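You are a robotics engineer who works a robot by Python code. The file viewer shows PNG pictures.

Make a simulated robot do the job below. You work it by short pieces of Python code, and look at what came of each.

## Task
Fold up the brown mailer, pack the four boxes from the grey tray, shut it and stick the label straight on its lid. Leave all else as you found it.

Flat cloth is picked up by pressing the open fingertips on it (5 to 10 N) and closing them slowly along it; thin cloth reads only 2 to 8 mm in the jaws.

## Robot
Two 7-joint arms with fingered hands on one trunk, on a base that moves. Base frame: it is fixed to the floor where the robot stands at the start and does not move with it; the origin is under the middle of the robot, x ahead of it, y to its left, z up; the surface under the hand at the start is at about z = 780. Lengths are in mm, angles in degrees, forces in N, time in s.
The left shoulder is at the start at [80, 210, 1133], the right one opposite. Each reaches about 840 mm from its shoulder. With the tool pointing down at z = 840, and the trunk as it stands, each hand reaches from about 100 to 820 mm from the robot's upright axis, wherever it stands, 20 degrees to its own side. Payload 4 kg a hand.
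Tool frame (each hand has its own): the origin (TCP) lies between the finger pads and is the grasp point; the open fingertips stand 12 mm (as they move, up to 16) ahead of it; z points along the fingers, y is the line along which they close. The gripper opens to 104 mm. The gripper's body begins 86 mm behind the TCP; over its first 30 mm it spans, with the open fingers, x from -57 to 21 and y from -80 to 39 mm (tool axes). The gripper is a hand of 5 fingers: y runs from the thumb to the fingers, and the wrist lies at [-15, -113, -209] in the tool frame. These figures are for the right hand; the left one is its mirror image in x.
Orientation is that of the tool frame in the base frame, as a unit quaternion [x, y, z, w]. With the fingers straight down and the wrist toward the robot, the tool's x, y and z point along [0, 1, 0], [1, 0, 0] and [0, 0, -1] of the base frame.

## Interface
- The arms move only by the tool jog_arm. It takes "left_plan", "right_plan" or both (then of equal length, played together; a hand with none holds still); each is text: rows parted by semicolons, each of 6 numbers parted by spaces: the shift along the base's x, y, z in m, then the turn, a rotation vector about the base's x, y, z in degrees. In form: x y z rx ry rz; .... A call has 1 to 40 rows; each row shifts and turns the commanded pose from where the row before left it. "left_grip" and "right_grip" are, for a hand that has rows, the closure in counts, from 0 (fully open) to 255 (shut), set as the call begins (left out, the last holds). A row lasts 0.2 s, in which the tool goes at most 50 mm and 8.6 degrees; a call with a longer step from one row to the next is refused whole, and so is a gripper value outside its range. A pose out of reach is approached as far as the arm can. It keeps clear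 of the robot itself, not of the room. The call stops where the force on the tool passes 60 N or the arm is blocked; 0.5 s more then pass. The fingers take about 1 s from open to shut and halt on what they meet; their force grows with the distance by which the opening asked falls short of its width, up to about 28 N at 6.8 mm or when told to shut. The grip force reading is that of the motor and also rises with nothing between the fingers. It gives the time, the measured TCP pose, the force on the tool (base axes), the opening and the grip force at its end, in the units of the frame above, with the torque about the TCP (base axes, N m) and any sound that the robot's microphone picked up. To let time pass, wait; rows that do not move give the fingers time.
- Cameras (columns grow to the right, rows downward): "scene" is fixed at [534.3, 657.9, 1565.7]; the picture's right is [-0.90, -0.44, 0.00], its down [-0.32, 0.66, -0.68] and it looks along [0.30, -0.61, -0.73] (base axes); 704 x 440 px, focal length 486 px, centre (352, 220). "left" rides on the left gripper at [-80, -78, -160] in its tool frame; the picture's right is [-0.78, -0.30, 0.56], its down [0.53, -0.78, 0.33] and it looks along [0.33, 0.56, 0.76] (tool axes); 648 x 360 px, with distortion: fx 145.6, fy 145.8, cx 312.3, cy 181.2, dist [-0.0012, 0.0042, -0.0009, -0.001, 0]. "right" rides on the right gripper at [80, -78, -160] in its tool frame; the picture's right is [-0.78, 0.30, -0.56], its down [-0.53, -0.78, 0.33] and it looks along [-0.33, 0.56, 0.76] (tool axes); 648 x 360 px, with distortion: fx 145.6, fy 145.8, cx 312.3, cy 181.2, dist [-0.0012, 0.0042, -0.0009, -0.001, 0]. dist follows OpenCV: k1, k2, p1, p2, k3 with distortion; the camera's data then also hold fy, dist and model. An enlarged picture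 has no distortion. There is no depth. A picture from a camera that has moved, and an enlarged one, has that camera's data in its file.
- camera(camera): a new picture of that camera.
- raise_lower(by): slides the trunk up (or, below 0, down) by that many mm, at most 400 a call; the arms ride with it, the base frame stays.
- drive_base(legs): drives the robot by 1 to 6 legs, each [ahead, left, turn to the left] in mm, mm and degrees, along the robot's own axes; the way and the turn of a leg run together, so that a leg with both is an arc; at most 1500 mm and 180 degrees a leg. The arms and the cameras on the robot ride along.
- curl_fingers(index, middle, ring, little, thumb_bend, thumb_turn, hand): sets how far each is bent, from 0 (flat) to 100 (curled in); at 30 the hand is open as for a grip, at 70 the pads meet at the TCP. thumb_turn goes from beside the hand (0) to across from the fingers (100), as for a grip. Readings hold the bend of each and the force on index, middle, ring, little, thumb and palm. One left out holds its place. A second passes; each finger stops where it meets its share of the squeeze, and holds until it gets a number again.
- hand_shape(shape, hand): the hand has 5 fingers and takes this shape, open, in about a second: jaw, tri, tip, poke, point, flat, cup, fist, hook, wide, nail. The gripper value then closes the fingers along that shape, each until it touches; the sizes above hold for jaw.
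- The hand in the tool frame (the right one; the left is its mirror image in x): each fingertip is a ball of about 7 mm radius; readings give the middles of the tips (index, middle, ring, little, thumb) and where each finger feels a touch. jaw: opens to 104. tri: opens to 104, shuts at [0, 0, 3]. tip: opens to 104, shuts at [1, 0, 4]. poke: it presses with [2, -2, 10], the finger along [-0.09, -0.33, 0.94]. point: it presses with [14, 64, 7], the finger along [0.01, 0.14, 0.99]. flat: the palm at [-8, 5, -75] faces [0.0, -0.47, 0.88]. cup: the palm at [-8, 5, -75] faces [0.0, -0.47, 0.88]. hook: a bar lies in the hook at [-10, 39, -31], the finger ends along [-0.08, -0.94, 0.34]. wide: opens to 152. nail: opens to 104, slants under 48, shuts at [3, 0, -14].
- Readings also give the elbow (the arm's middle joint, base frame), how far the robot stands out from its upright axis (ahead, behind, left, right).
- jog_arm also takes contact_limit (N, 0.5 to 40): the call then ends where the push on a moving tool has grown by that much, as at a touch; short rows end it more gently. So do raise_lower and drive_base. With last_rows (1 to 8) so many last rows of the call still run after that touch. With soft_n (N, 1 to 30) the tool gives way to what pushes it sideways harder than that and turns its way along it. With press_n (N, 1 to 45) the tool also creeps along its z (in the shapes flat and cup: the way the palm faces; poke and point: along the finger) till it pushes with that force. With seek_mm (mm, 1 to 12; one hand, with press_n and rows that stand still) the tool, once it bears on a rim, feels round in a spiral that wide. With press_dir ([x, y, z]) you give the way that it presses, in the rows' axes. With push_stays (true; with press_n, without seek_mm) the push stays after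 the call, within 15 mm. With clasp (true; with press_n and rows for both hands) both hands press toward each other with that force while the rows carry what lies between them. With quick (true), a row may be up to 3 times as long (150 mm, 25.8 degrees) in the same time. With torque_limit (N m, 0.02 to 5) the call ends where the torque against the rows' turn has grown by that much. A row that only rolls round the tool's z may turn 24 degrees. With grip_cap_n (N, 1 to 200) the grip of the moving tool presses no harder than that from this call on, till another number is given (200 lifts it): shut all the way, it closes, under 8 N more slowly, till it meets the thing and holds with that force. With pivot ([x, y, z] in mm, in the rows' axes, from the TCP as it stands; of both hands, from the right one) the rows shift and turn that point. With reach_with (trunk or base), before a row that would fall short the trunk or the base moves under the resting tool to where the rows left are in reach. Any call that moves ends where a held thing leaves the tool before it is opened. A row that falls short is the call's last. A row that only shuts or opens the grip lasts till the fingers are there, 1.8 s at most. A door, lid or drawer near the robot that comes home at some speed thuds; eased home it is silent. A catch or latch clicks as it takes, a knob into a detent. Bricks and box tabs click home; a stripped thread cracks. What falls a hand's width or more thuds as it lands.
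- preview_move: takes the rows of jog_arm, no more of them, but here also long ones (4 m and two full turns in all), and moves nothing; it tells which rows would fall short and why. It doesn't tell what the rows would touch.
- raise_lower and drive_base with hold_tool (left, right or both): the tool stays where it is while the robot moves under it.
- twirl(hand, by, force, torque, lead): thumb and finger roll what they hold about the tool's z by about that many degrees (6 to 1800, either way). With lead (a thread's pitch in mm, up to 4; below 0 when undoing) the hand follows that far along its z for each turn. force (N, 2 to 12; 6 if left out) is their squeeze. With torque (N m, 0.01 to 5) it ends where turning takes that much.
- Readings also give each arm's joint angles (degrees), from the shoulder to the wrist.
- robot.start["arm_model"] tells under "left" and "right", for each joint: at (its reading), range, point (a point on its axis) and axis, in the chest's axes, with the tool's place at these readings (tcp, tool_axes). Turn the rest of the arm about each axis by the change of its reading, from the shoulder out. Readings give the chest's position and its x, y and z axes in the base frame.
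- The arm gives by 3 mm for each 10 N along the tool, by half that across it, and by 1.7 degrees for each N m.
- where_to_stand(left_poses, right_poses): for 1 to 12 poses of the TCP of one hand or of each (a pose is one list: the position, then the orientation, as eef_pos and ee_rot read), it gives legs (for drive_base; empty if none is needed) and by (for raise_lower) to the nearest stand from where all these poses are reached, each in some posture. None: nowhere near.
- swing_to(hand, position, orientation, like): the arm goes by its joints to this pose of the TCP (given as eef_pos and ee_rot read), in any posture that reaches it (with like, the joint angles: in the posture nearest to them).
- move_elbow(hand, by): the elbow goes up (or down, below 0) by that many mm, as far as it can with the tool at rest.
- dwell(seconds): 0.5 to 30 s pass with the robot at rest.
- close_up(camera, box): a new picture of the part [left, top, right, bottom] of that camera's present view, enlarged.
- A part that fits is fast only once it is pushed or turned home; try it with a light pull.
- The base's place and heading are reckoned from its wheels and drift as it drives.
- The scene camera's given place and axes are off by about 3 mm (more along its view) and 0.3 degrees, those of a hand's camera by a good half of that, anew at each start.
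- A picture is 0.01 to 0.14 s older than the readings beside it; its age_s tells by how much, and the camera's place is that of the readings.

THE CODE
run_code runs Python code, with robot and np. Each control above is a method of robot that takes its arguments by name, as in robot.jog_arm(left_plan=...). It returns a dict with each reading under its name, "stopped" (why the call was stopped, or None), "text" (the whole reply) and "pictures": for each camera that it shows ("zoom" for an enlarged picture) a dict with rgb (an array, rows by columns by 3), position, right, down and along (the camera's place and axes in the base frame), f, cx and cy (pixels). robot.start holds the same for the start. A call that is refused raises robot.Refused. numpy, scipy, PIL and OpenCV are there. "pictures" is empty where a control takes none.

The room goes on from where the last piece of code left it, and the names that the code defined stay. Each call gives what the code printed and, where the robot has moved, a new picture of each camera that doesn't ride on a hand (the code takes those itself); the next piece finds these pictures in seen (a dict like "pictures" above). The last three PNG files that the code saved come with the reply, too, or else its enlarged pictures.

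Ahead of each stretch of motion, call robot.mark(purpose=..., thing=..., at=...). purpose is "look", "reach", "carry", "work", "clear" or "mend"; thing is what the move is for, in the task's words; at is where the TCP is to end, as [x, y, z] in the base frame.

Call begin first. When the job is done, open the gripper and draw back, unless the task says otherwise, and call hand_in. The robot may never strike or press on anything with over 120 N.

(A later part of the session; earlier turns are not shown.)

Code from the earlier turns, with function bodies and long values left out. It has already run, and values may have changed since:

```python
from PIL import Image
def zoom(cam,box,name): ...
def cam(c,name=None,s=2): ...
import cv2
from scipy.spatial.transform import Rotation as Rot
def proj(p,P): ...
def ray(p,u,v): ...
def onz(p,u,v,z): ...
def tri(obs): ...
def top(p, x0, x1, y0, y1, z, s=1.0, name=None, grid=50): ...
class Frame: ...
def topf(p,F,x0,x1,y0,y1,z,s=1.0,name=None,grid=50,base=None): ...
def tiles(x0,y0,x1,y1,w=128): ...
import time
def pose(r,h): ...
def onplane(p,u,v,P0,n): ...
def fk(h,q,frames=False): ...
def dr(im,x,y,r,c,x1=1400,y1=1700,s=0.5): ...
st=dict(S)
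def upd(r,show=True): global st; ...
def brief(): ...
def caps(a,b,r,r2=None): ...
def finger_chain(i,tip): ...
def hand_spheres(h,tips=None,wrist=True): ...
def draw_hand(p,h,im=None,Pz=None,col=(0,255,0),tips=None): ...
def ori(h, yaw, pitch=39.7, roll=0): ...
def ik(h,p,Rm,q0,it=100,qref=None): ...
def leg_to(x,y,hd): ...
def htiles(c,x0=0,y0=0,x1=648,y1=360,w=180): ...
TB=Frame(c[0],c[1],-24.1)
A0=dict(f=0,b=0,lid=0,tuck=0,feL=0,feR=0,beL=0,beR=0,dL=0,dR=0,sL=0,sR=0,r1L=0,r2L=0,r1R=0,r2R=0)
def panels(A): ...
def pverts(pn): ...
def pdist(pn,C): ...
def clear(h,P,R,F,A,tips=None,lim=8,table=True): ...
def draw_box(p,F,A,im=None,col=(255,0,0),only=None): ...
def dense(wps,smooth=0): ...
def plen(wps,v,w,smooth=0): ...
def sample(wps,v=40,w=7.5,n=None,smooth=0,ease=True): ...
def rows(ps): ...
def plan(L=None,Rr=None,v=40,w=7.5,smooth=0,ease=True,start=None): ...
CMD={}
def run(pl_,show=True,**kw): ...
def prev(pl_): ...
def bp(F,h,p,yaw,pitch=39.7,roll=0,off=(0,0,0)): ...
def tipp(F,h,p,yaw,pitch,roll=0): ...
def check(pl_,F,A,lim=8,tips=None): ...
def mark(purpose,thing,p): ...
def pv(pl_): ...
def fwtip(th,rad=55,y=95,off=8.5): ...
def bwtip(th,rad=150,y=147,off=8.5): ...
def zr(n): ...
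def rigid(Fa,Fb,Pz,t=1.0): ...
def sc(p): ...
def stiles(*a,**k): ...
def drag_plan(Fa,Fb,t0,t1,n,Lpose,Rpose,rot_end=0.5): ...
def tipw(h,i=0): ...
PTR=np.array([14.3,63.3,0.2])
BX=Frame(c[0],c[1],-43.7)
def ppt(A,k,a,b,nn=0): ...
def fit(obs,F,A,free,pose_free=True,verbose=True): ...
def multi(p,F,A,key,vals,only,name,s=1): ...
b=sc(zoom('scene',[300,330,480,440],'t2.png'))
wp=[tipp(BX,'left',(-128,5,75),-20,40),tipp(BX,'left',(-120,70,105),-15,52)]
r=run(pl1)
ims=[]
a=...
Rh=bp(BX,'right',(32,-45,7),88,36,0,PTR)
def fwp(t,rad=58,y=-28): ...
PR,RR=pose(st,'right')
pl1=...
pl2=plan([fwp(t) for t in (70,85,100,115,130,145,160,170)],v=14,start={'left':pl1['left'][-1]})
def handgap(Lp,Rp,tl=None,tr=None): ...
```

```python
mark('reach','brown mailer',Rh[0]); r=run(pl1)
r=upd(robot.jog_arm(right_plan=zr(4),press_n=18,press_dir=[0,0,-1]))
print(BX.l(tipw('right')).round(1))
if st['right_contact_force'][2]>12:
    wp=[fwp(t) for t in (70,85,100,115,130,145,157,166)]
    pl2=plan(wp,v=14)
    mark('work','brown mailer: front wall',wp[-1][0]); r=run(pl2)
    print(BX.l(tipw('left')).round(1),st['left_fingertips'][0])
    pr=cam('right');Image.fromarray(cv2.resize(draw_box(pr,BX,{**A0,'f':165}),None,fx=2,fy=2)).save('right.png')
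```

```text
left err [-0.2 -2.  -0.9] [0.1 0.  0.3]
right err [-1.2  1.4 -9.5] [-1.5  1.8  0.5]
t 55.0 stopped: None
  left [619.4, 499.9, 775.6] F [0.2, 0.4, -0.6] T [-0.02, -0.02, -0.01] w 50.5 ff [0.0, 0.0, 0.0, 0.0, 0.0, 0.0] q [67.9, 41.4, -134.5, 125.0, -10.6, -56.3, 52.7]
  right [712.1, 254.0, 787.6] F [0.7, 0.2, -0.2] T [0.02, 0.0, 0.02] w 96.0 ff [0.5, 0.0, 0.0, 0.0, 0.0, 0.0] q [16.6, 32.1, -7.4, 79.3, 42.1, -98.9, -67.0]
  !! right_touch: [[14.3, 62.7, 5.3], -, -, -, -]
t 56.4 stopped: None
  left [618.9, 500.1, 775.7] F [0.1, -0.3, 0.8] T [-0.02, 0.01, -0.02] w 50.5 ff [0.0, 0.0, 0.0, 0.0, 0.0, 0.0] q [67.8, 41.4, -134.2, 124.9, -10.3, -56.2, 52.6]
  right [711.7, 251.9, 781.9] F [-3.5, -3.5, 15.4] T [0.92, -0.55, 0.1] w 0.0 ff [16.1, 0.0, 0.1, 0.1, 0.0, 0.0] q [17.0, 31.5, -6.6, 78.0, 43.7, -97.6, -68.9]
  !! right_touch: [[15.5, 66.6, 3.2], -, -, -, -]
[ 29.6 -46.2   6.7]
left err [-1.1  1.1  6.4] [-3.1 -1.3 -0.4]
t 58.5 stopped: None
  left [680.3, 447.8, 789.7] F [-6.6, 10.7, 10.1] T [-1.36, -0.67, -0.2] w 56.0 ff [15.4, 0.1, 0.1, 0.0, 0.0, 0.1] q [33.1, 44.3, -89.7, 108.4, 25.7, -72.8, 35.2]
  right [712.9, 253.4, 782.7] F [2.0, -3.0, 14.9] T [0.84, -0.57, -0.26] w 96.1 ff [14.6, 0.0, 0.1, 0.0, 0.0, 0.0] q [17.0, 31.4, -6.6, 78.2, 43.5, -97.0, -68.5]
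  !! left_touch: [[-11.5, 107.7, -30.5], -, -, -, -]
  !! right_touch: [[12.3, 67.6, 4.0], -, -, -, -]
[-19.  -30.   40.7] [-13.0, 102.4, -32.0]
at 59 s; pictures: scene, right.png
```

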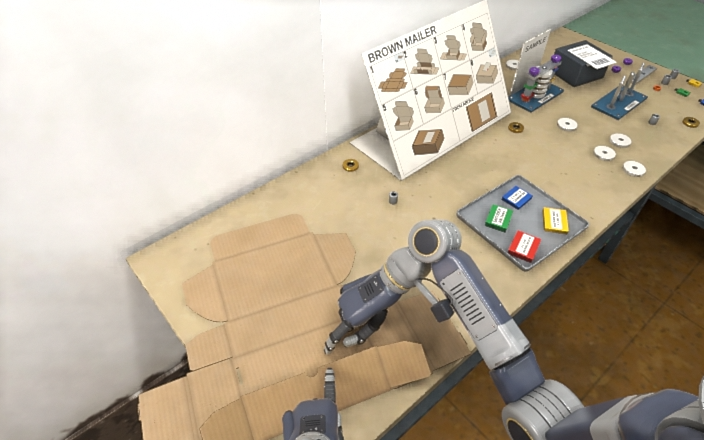

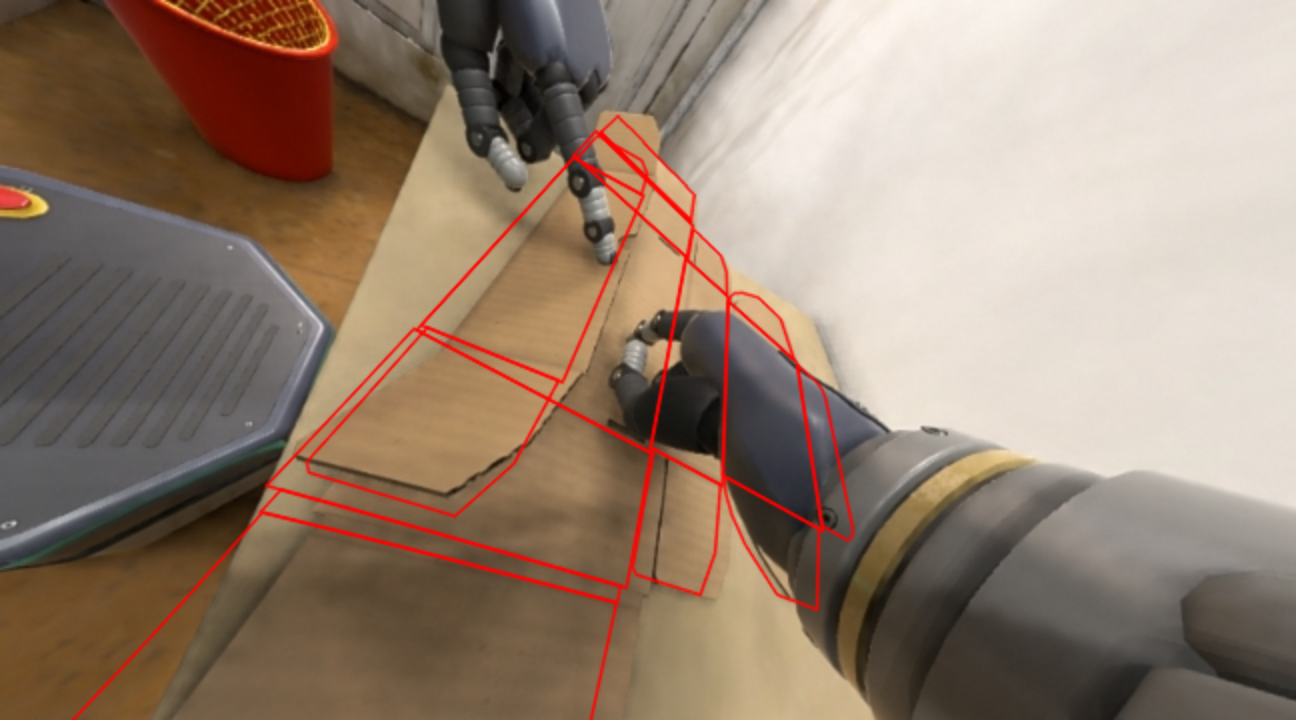

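```python
a=zoom('right',[130,40,400,270],'t1.png')
Image.fromarray(cv2.resize(a['rgb'],None,fx=2,fy=2,interpolation=cv2.INTER_CUBIC)).save('t1.png')
T1=stiles(120,220,500,440)
topf(T1,BX,-130,330,-320,300,2,2,'t2.png');
b=zoom('left',[230,20,480,200],'t3.png')
print(st['time_s'])
```

```text
58.5
at 59 s; pictures: t1.png, t2.png, t3.png
```

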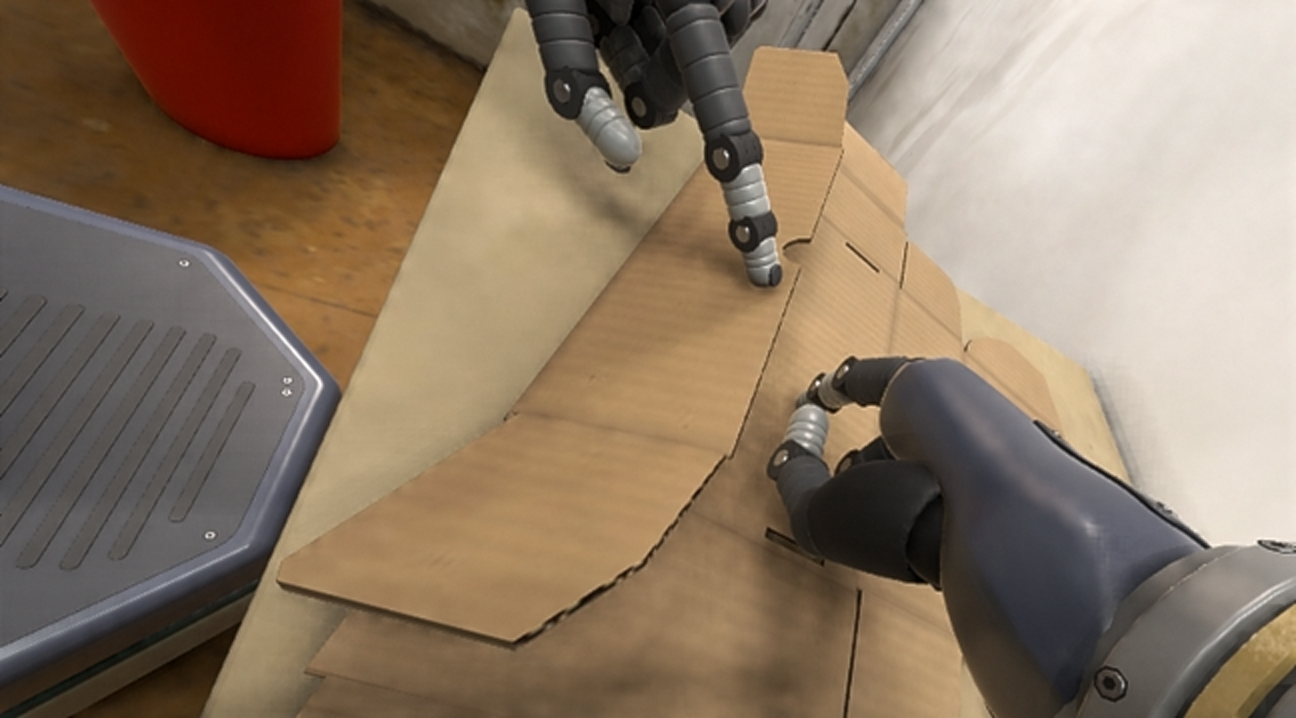

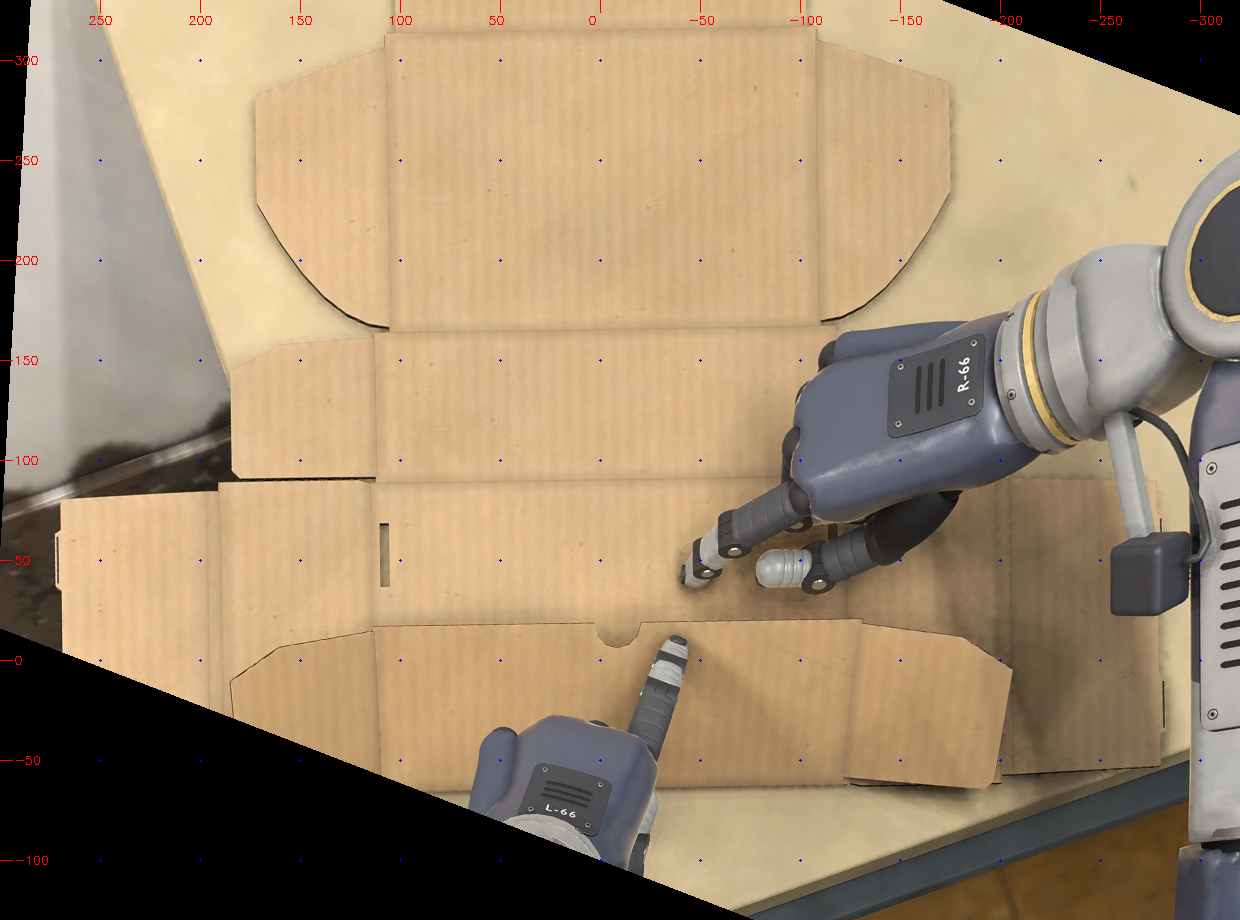

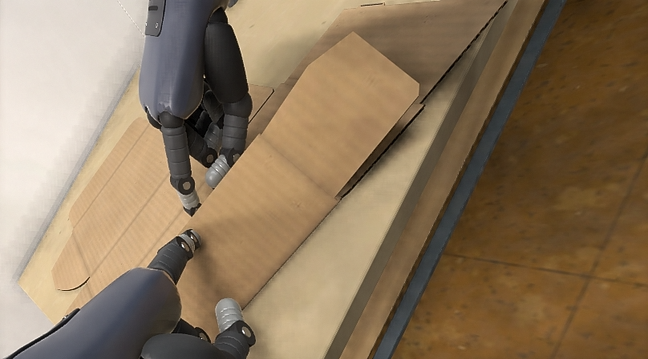

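```python
c=BX.w([13.3,-3.5,0]); BX=Frame(c[0],c[1],-43.2)
r=upd(robot.dwell(seconds=4)); print(r['left_mean force'],BX.l(tipw('left')).round(1))
st0={'left':CMD['left']}
wp=[fwp(t) for t in (140,120,100,80,62)]+[tipp(BX,'left',(-125,20,75),-15,38),tipp(BX,'left',(-115,70,105),-20,48)]
pl1=plan(wp,v=22,start=st0); print(pv(pl1))
mark('clear','brown mailer: front wall',wp[-1][0]); r=run(pl1)
a=zoom('right',[130,20,400,240],'t1.png')
b=sc(zoom('scene',[300,320,480,440],'t2.png'))
multi(a,BX,A0,'f',(70,80,90),['f','feR','feL'],'t1.png',2);multi(b,BX,A0,'f',(70,80,90),['f','feR','feL','base'],'t2.png',2)
```

```text
t 62.5 stopped: None
  left [681.9, 445.5, 792.8] F [-5.9, 5.8, 16.4] T [-1.65, -0.87, -0.29] w 53.5 ff [17.3, 0.0, 0.0, 0.0, 0.0, 0.1] q [32.9, 44.5, -89.4, 108.5, 25.6, -72.5, 35.1]
  right [714.3, 253.2, 783.8] F [3.2, -3.4, 15.2] T [0.83, -0.53, -0.33] w 0.0 ff [14.8, 0.0, 0.0, 0.0, 0.0, 0.0] q [16.9, 31.4, -6.6, 78.2, 43.5, -96.9, -68.3]
  !! left_touch: [[-9.0, 105.8, -27.4], -, -, -, -]
  !! right_touch: [[17.3, 65.4, 4.6], -, -, -, -]
[-5.7, 6.31, 15.56] [-33.5 -25.   41.3]
every row is in reach
left err [1.9 3.1 1.8] [-0.  -0.1 -0. ]
t 65.5 stopped: None
  left [696.5, 576.7, 876.3] F [-0.3, 0.5, 0.0] T [-0.02, 0.01, -0.02] w 51.0 ff [0.0, 0.0, 0.0, 0.1, 0.0, 0.1] q [54.3, 62.2, -84.4, 124.5, 57.0, -83.4, 24.1]
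  right [714.8, 253.2, 783.6] F [2.7, -2.5, 15.5] T [0.93, -0.58, -0.17] w 95.9 ff [15.8, 0.1, 0.0, 0.0, 0.0, 0.0] q [17.0, 31.3, -6.5, 78.2, 43.7, -97.1, -68.6]
  !! right_touch: [[17.0, 66.4, 5.3], -, -, -, -]
at 65 s; pictures: scene, t1.png, t2.png
```

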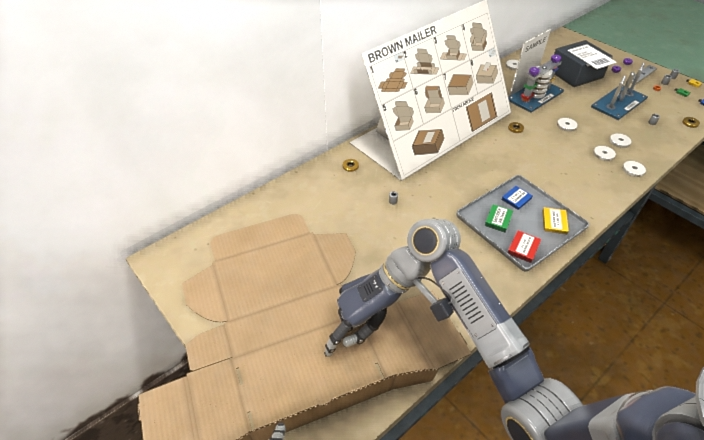

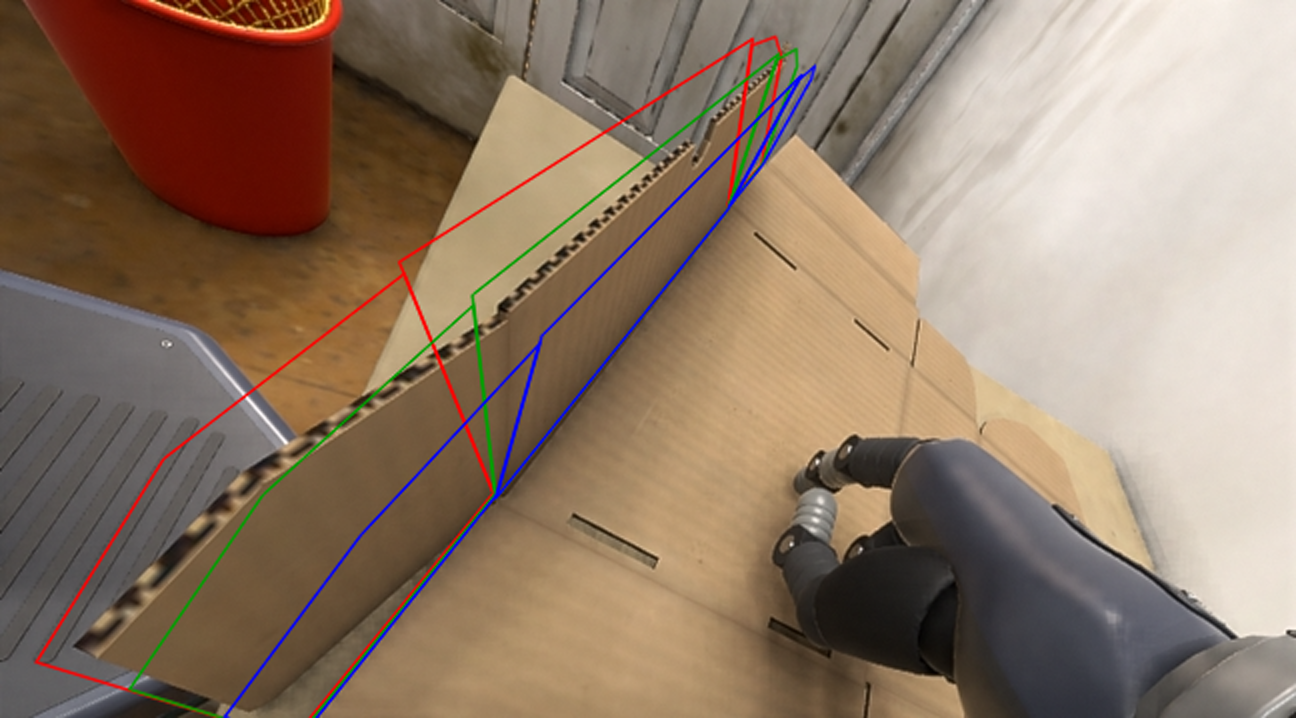

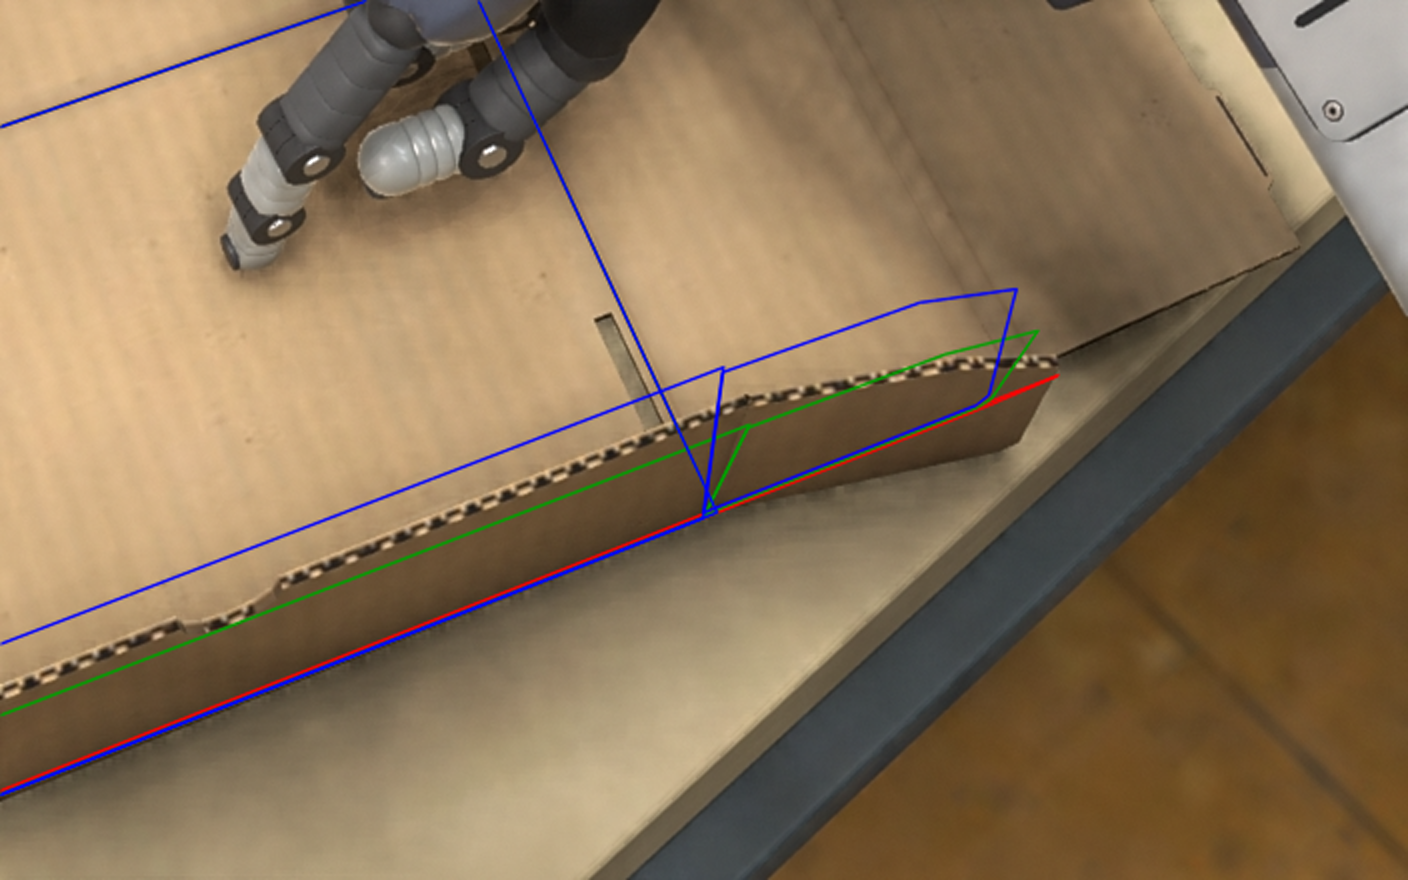

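```python
A=dict(A0); A.update(f=84,feL=-11,feR=-11)
print(TB.l(BX.o).round(1),BX.l(tipw('right')).round(1))
PR,RR=pose(st,'right')
hook=tipp(BX,'left',(-63,98,24),-70,56)
wp=[tipp(BX,'left',(-62,100,115),-60,54),hook]
pl1=plan(wp,[(PR+[0,0,6.3],RR)],v=35,smooth=2)
check({'left':pl1['left']},BX,A,lim=6)
piv=tipw('right')
def rotabout(F,c,deg):
    Rz=Rot.from_euler('z',deg,degrees=True); o=c+Rz.apply(F.o-c); return Frame(o[0],o[1],F.deg+deg)
pull=[tipp(rotabout(BX,piv,d),'left',(-74,98,24),-70-0.3*d,56) for d in (0,6,12,18,23)]
pl2=plan(pull,v=12,start={'left':hook})
Bn=rotabout(BX,piv,23); print(TB.l(Bn.o).round(),TB.l(Bn.w([227,173,0])).round())
print(len(pl1['left']),len(pl2['left']),pv({'left':pl1['left']+pl2['left'][1:]}))
print(clear('left',*pull[0],BX,A,lim=12),clear('left',*pull[-1],Bn,A,lim=12))
```

```text
[ 150.  -134.8    0. ] [ 19.2 -40.8   7.6]
left 8 {'feL:t3': -8.8, 'feL:t2': -5.0}
left 9 {'f:i1': 3.9, 'f:i2': 5.2, 'feL:t3': -8.6, 'feL:i1': 3.2, 'feL:t2': -9.1, 'feL:i2': 5.2, 'feL:t1': 5.6}
[ 133. -140.    0.] [348.  48.   0.]
10 11 every row is in reach
{'f:i1': -6.2, 'f:i3': -2.4, 'f:i2': -5.7, 'feL:m2': 5.0, 'feL:m1': 4.8, 'feL:t3': 0.4, 'feL:m3': 9.8, 'feL:i1': -7.2, 'feL:i3': 5.3, 'feL:t2': -1.5, 'feL:i2': -5.7, 'feL:t1': 7.6} {'f:i1': -4.2, 'f:i3': -1.7, 'f:i2': -3.7, 'feL:t3': -9.3, 'feL:i1': -4.3, 'feL:i3': 5.6, 'feL:t2': -9.8, 'feL:i2': -3.7, 'feL:t1': 7.1}
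at 65 s; pictures: scene
```

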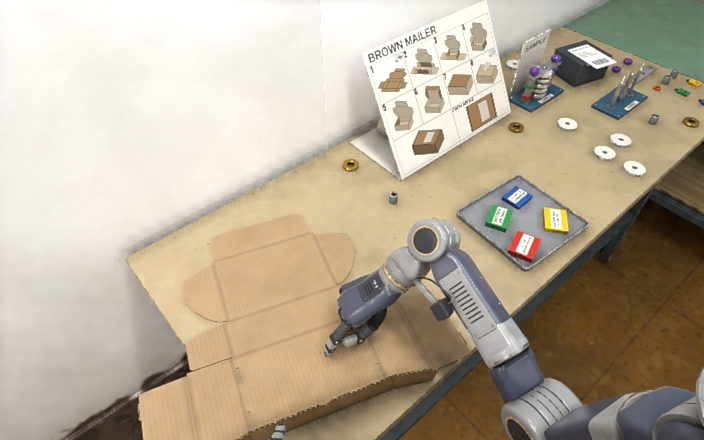

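```python
hook=tipp(BX,'left',(94,232,-18),-10,70)
wp=[tipp(BX,'left',(-60,150,125),-15,55),tipp(BX,'left',(94,232,70),-10,70),hook]
pl1=plan(wp,[(PR+[0,0,6.0],RR)],v=40,smooth=2)
check({'left':pl1['left']},BX,A,lim=6)
pull=[tipp(rotabout(BX,piv,d),'left',(85,232,-18),-10-0.9*d,70) for d in (0,6,12,18,22)]
pl2=plan(pull,v=16,start={'left':hook})
Bn=rotabout(BX,piv,22); print(TB.l(Bn.o).round(),TB.l(Bn.w([227,173,0])).round())
t_=pv({'left':pl1['left']+pl2['left'][1:]}); print(len(pl1['left']),len(pl2['left']),t_)
print(clear('left',*pull[0],BX,A,lim=12),clear('left',*pull[-1],Bn,A,lim=12))
if 'every row' in t_:
    mark('mend','brown mailer',hook[0]); r=run(pl1)
    print(BX.l(tipw('left')).round(1))
    pl=cam('left');Image.fromarray(cv2.resize(draw_box(pl,BX,A),None,fx=2,fy=2)).save('left.png')
```

```text
[ 134. -140.    0.] [352.  44.   0.]
11 10 every row is in reach
{'inL:i3': 3.5, 'inL:i2': 1.8, 'inL:t3': 7.5} {'inL:i3': 4.0, 'inL:i2': 2.4, 'inL:t3': 7.5}
left err [-0.3 -1.2 -2.3] [-0.3  0.  -0.2]
right err [-1.2  0.3 -5. ] [-0.7  0.9  0.1]
t 68.5 stopped: None
  left [943.7, 537.7, 787.0] F [-0.1, 0.1, 0.1] T [0.02, 0.01, 0.01] w 51.0 ff [0.0, 0.0, 0.1, 0.0, 0.1, 0.1] q [15.2, 73.3, -74.8, 36.1, 69.4, -78.3, -10.1]
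  right [713.6, 253.5, 784.6] F [3.1, -0.9, 7.7] T [0.45, -0.29, -0.15] w 95.9 ff [8.3, 0.0, 0.0, 0.1, 0.0, 0.0] q [16.8, 31.3, -7.0, 79.0, 42.8, -97.6, -67.8]
  !! right_touch: [[15.7, 64.7, 5.5], -, -, -, -]
[ 95.6 231.8 -19.7]
at 69 s; pictures: scene, left.png
```

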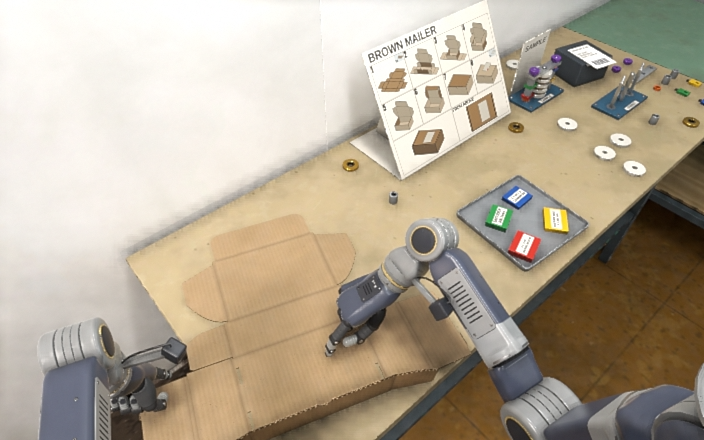

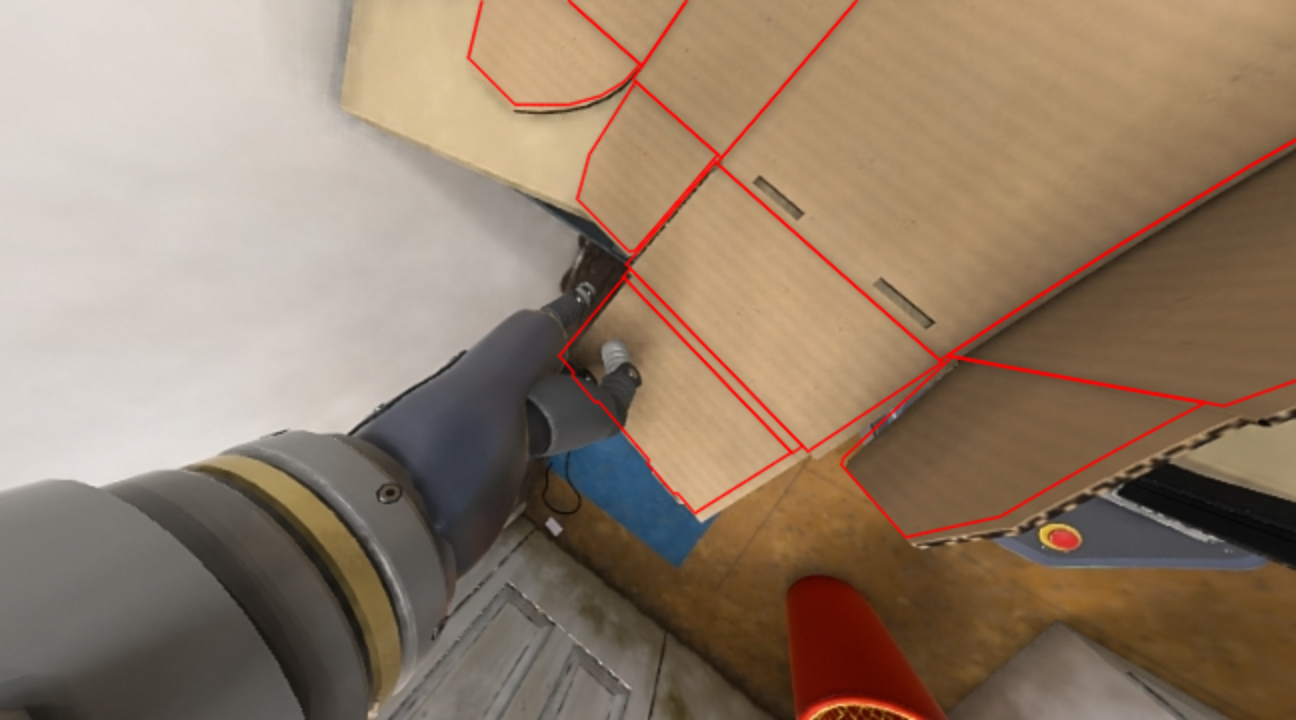

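```python
pull=[tipp(rotabout(BX,piv,d),'left',(81,232,-17),-10-0.9*d,70) for d in (0,6,12,18,22)]
pl2=plan(pull,v=14); n=len(pl2['left'])-1
PR,RR=pose(st,'right')
pl2['right']=[(PR,RR)]+[(PR+[0,0,1.5],RR)]*n
mark('mend','brown mailer',pull[-1][0]); r=run(pl2)
print(Bn.l(tipw('left')).round(1),Bn.l(tipw('right')).round(1))
T1=stiles(130,220,500,440)
topf(T1,Bn,-130,330,-320,300,2,2,'t2.png');
pl=cam('left');Image.fromarray(cv2.resize(draw_box(pl,Bn,A),None,fx=2,fy=2)).save('left.png')
```

```text
left err [-0.8 -0.5  2.2] [-0.  -0.   0.3]
right err [-1.8  0.4  0. ] [-0.   0.2  0.7]
t 71.0 stopped: None
  left [855.0, 620.8, 792.5] F [2.1, -0.5, 1.4] T [-0.09, -0.12, 0.08] w 49.8 ff [1.8, 0.0, 0.0, 0.0, 0.0, 0.0] q [41.5, 66.8, -82.3, 77.0, 64.9, -85.0, 6.5]
  right [711.8, 253.9, 786.1] F [-1.6, -0.3, 8.5] T [0.48, -0.3, 0.13] w 0.2 ff [8.3, 0.0, 0.1, 0.0, 0.0, 0.1] q [16.8, 31.6, -7.1, 78.7, 42.9, -98.2, -68.1]
  !! left_touch: [[-13.4, 83.8, -32.0], -, -, -, -]
  !! right_touch: [[14.4, 64.1, 4.5], -, -, -, -]
[ 80.9 234.5 -14.9] [ 16.3 -41.5   8.9]
at 71 s; pictures: scene, t2.png, left.png
```

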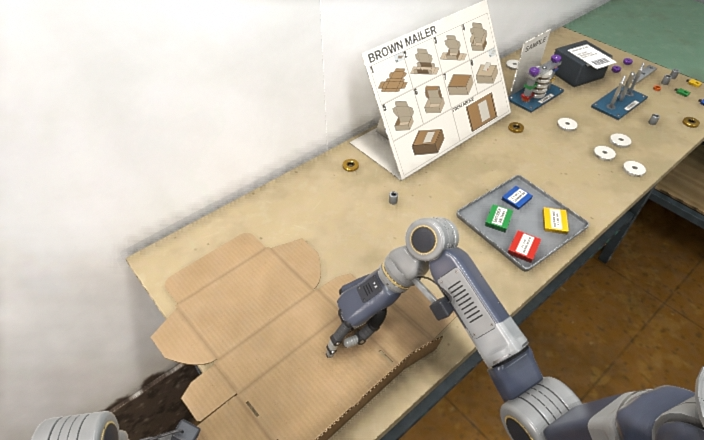

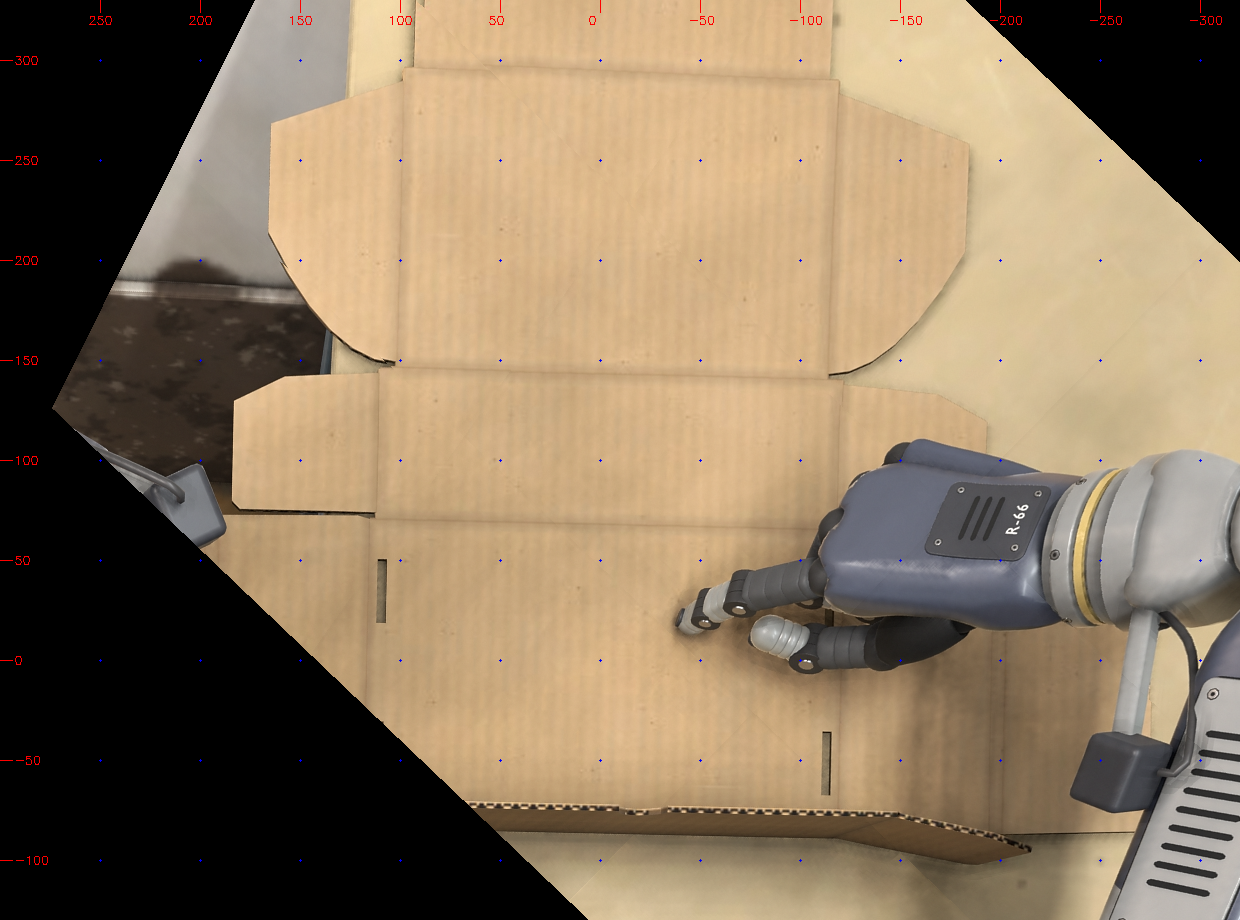

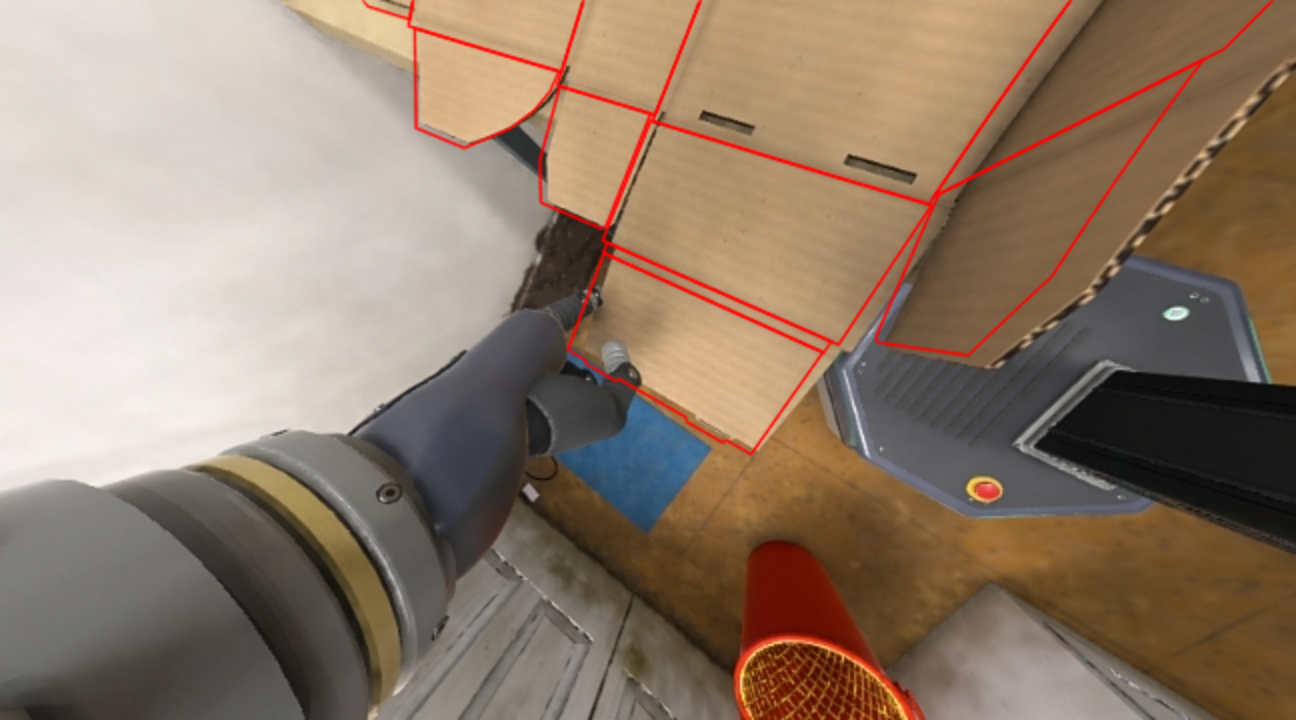

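```python
c=Bn.w([-9,-2,0]); BX=Frame(c[0],c[1],Bn.deg-1.3); print(BX.deg,TB.l(BX.o).round(),TB.l(BX.w([227,173,0])).round(),BX.l(tipw('right')).round(1))
for t in(85,90,95,100,105): print(t,clear('right',*pose(st,'right'),BX,{**A,'b':t},lim=12))
def bwp(t,rad=148,y=None,yaw=None,pit=None):
    y=np.interp(t,[0,25,60],[153,148,138]) if y is None else y
    yaw=np.interp(t,[0,30,95,143],[-55,-68,-88,-92]) if yaw is None else yaw
    pit=np.interp(t,[0,40,95,143],[3,5,20,45]) if pit is None else pit
    return tipp(BX,'left',bwtip(t,rad,y,7),yaw,pit,np.interp(t,[0,95],[20,10]))
wp=[tipp(BX,'left',(112,245,-5),-12,68),tipp(BX,'left',(175,245,25),-30,40,5),tipp(BX,'left',(200,215,-12),-52,6,18),tipp(BX,'left',(212,175,-16),-55,3,20),tipp(BX,'left',(225,153,-15),-55,3,20)]
pl1=plan(wp,v=35,smooth=1)
check(pl1,BX,A,lim=8)
pl2=plan([bwp(t) for t in range(0,91,10)],v=25,start={'left':wp[-1]})
print(len(pl1['left']),len(pl2['left']),pv({'left':pl1['left']+pl2['left'][1:]}))
for t in(0,20,40,60,90): print(t,clear('left',*bwp(t),BX,{**A,'b':t},lim=10))
```

```text
-22.500000000000004 [ 125. -142.    0.] [347.  37.   0.] [ 26.2 -38.9   8.9]
85 {'base:i3': -0.1, 'lid:l1': 10.9, 'lid:palm': 10.6, 'dR:l1': 11.2, 'dR:palm': 10.5, 'table:i3': 1.9}
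90 {'base:i3': -0.1, 'b:l1': 6.0, 'b:palm': 9.8, 'beR:l1': 9.0, 'lid:l1': 3.2, 'lid:palm': 2.6, 'dR:l1': 3.6, 'dR:palm': 2.5, 'table:i3': 1.9}
95 {'base:i3': -0.1, 'b:l1': -0.2, 'b:l2': 8.1, 'b:palm': 6.0, 'b:r1': 11.4, 'beR:l1': 3.6, 'beR:l2': 8.7, 'beR:palm': 8.9, 'lid:l1': -4.7, 'lid:palm': -5.4, 'lid:r1': 8.2, 'dR:l1': -3.7, 'dR:palm': -5.6, 'table:i3': 1.9}
100 {'base:i3': -0.1, 'b:l1': -6.0, 'b:l2': 3.4, 'b:palm': 4.6, 'b:r1': 5.1, 'beR:l1': -0.5, 'beR:l2': 4.3, 'beR:palm': 7.7, 'lid:l1': -10.4, 'lid:palm': -12.0, 'lid:r1': 0.2, 'dR:l1': -8.1, 'dR:palm': -13.8, 'dR:r1': 11.5, 'dR:wrist': 8.9, 'table:i3': 1.9}
105 {'base:i3': -0.1, 'b:l3': 10.9, 'b:l1': -9.9, 'b:r1': -0.8, 'b:l2': -1.4, 'b:palm': 5.9, 'beR:l1': -2.8, 'beR:l2': -0.0, 'beR:palm': 8.8, 'beR:l3': 6.2, 'lid:l1': -8.6, 'lid:m1': 7.6, 'lid:palm': -9.3, 'lid:r1': -7.8, 'dR:l3': 6.7, 'dR:wrist': -5.2, 'dR:l1': -7.6, 'dR:r1': 7.3, 'dR:palm': -15.3, 'table:i3': 1.9}
left 0 {'inL:i3': 3.0, 'inL:i2': 2.5}
left 14 {'dL:i3': 3.8, 'dL:i2': 2.3, 'inL:cam': 7.1}
15 12 left hand would fall short: row 12, 13 (row 12: joint 4 at its end (1 is at the shoulder); short by 5.0 mm and 1.0 degrees; another posture of the arm reaches the last po
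0 {'dL:i3': -5.2, 'dL:i2': -6.7}
20 {'dL:i1': 6.6, 'dL:i3': -6.8, 'dL:i2': -9.1}
40 {'dL:i1': 3.1, 'dL:i3': -6.4, 'dL:i2': -8.9}
60 {'dL:i1': -2.9, 'dL:i3': -5.0, 'dL:i2': -9.2}
90 {'dL:i1': -2.3, 'dL:i3': 0.4, 'dL:i2': -1.9}
at 71 s; pictures: scene
```

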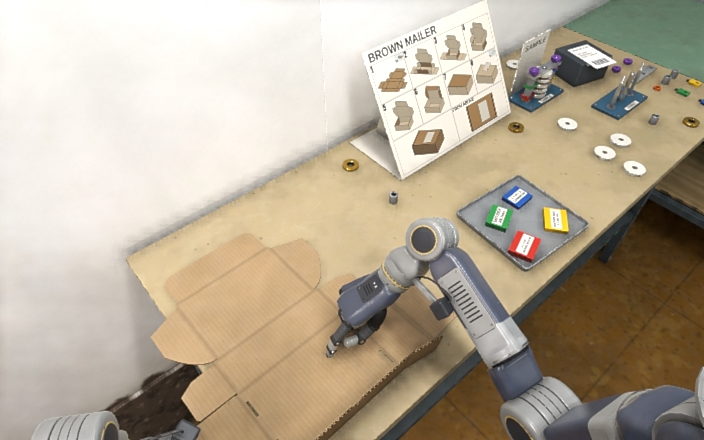

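```python
def bwp(t,rad=143,y=None,yaw=None,pit=None):
    y=np.interp(t,[0,25,60],[153,148,140]) if y is None else y
    yaw=np.interp(t,[0,40,95,143],[-48,-72,-90,-92]) if yaw is None else yaw
    pit=np.interp(t,[0,40,95,143],[4,4,15,45]) if pit is None else pit
    return tipp(BX,'left',bwtip(t,rad,y,7),yaw,pit,np.interp(t,[0,95],[30,10]))
wp=[tipp(BX,'left',(112,245,-5),-12,68),tipp(BX,'left',(172,245,30),-30,40,8),tipp(BX,'left',(192,205,-10),-46,8,28),tipp(BX,'left',(205,172,-16),-48,4,30),tipp(BX,'left',(220,153,-15),-48,4,30)]
PR,RR=pose(st,'right'); tR=tipw('right'); Rz=Rot.from_euler('z',-17,degrees=True)
Rn=(tR+Rz.apply(PR-tR),Rz*RR)
pl1=plan(wp,v=35,smooth=1); n=len(pl1['left'])-1
pl1['right']=sample([(PR,RR),Rn],n=7)+sample([Rn,(Rn[0]-[0,0,7],Rn[1])],n=n-7)[1:]
check({'left':pl1['left']},BX,A,lim=8)
pl2=plan([bwp(t) for t in range(0,96,12)]+[bwp(95)],v=22,start={'left':wp[-1]})
t_=pv({'left':pl1['left']+pl2['left'][1:]});print(len(pl1['left']),len(pl2['left']),t_,pv(pl1))
for t in(90,95,100,105): print(t,clear('right',*Rn,BX,{**A,'b':t},lim=12))
print(handgap(bwp(95),Rn))
if 'every row' in t_:
    mark('reach','brown mailer: back wall',wp[-1][0]); r=run(pl1)
    print(BX.l(tipw('left')).round(1),BX.l(tipw('right')).round(1))
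    pl=cam('left');Image.fromarray(cv2.resize(draw_box(pl,BX,A),None,fx=2,fy=2)).save('left.png')
    pr=cam('right');Image.fromarray(cv2.resize(draw_box(pr,BX,A),None,fx=2,fy=2)).save('right.png')
```

```text
left 0 {'inL:i3': 3.0, 'inL:i2': 2.5}
left 9 {'inL:t1': 6.5}
left 14 {'dL:i3': 4.1, 'dL:i2': 2.9}
15 12 left hand would fall short: row 18 (row 18: joint 4 at its end (1 is at the shoulder); short by 21.0 mm and 6.0 degrees; another posture of the arm reaches the last pose; every row is in reach
90 {'base:i3': -0.1, 'table:i3': 1.9}
95 {'base:i3': -0.1, 'table:i3': 1.9}
100 {'base:i3': -0.1, 'lid:l1': 8.1, 'lid:palm': 9.7, 'dR:l1': 7.6, 'dR:palm': 8.0, 'table:i3': 1.9}
105 {'base:i3': -0.1, 'b:l1': 8.2, 'beR:l1': 9.6, 'lid:l1': 0.1, 'lid:palm': 2.1, 'lid:r1': 7.0, 'dR:l1': -0.7, 'dR:palm': -0.6, 'table:i3': 1.9}
(201, np.str_('i3'), np.str_('i1'))
at 71 s; pictures: scene
```

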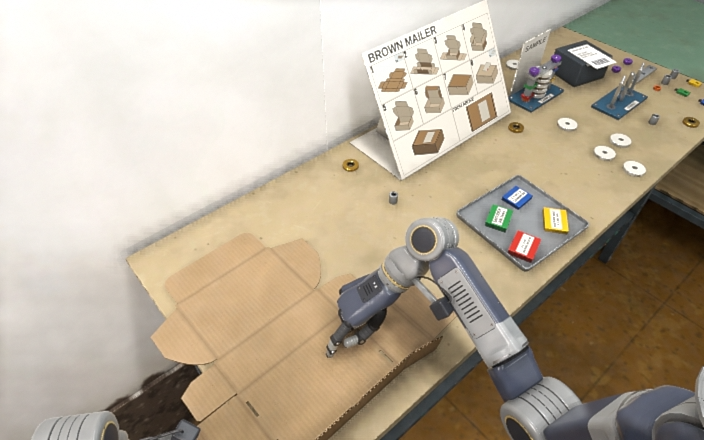

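```python
def bwp(t,rad=143,y=None,yaw=None,pit=None):
    y=np.interp(t,[0,25,70],[153,150,143]) if y is None else y
    yaw=np.interp(t,[0,25,50,95,143],[-48,-54,-66,-88,-92]) if yaw is None else yaw
    pit=np.interp(t,[0,40,95,143],[4,4,15,45]) if pit is None else pit
    return tipp(BX,'left',bwtip(t,rad,y,7),yaw,pit,np.interp(t,[0,95],[30,10]))
pl2=plan([bwp(t) for t in range(0,96,12)]+[bwp(93)],v=22,start={'left':wp[-1]})
t_=pv({'left':pl1['left']+pl2['left'][1:]});print(t_)
for t in(0,20,40,60,90): print(t,clear('left',*bwp(t),BX,{**A,'b':t},lim=10))
if 'every row' in t_:
    mark('reach','brown mailer: back wall',wp[-1][0]); r=run(pl1)
    print(BX.l(tipw('left')).round(1),BX.l(tipw('right')).round(1))
    pl=cam('left');Image.fromarray(cv2.resize(draw_box(pl,BX,A),None,fx=2,fy=2)).save('left.png')
    pr=cam('right');Image.fromarray(cv2.resize(draw_box(pr,BX,A),None,fx=2,fy=2)).save('right.png')
```

```text
every row is in reach
0 {'dL:i3': -4.9, 'dL:i2': -5.4}
20 {'dL:i3': -7.3, 'dL:i2': -8.4}
40 {'dL:i1': 7.2, 'dL:i3': -7.6, 'dL:i2': -8.1}
60 {'dL:i1': 3.7, 'dL:i3': -6.0, 'dL:i2': -8.7}
90 {'dL:i1': 1.4, 'dL:i3': 0.1, 'dL:i2': -1.9}
left err [-0.1  1.  -1.6] [ 0.3 -0.  -0. ]
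right err [-0.7 -0.1  3.7] [ 0.8 -1.2  0.3]
t 75.5 stopped: None
  left [950.5, 461.6, 691.5] F [-0.1, 0.1, -0.3] T [0.03, -0.01, 0.0] w 50.3 ff [0.0, 0.0, 0.0, 0.1, 0.0, 0.0] q [14.8, 49.6, -37.9, 8.6, 125.6, -58.3, -88.8]
  right [697.0, 266.4, 782.8] F [-5.5, -1.5, 14.4] T [0.67, -0.74, 0.22] w 0.2 ff [15.0, 0.1, 0.0, 0.0, 0.0, 0.0] q [15.6, 21.7, -5.4, 91.6, 37.4, -90.8, -53.8]
  !! right_touch: [[14.3, 64.9, 4.5], -, -, -, -]
[220.3 153.4 -18. ] [ 25.2 -37.6   6.9]
at 75 s; pictures: scene, left.png, right.png
```

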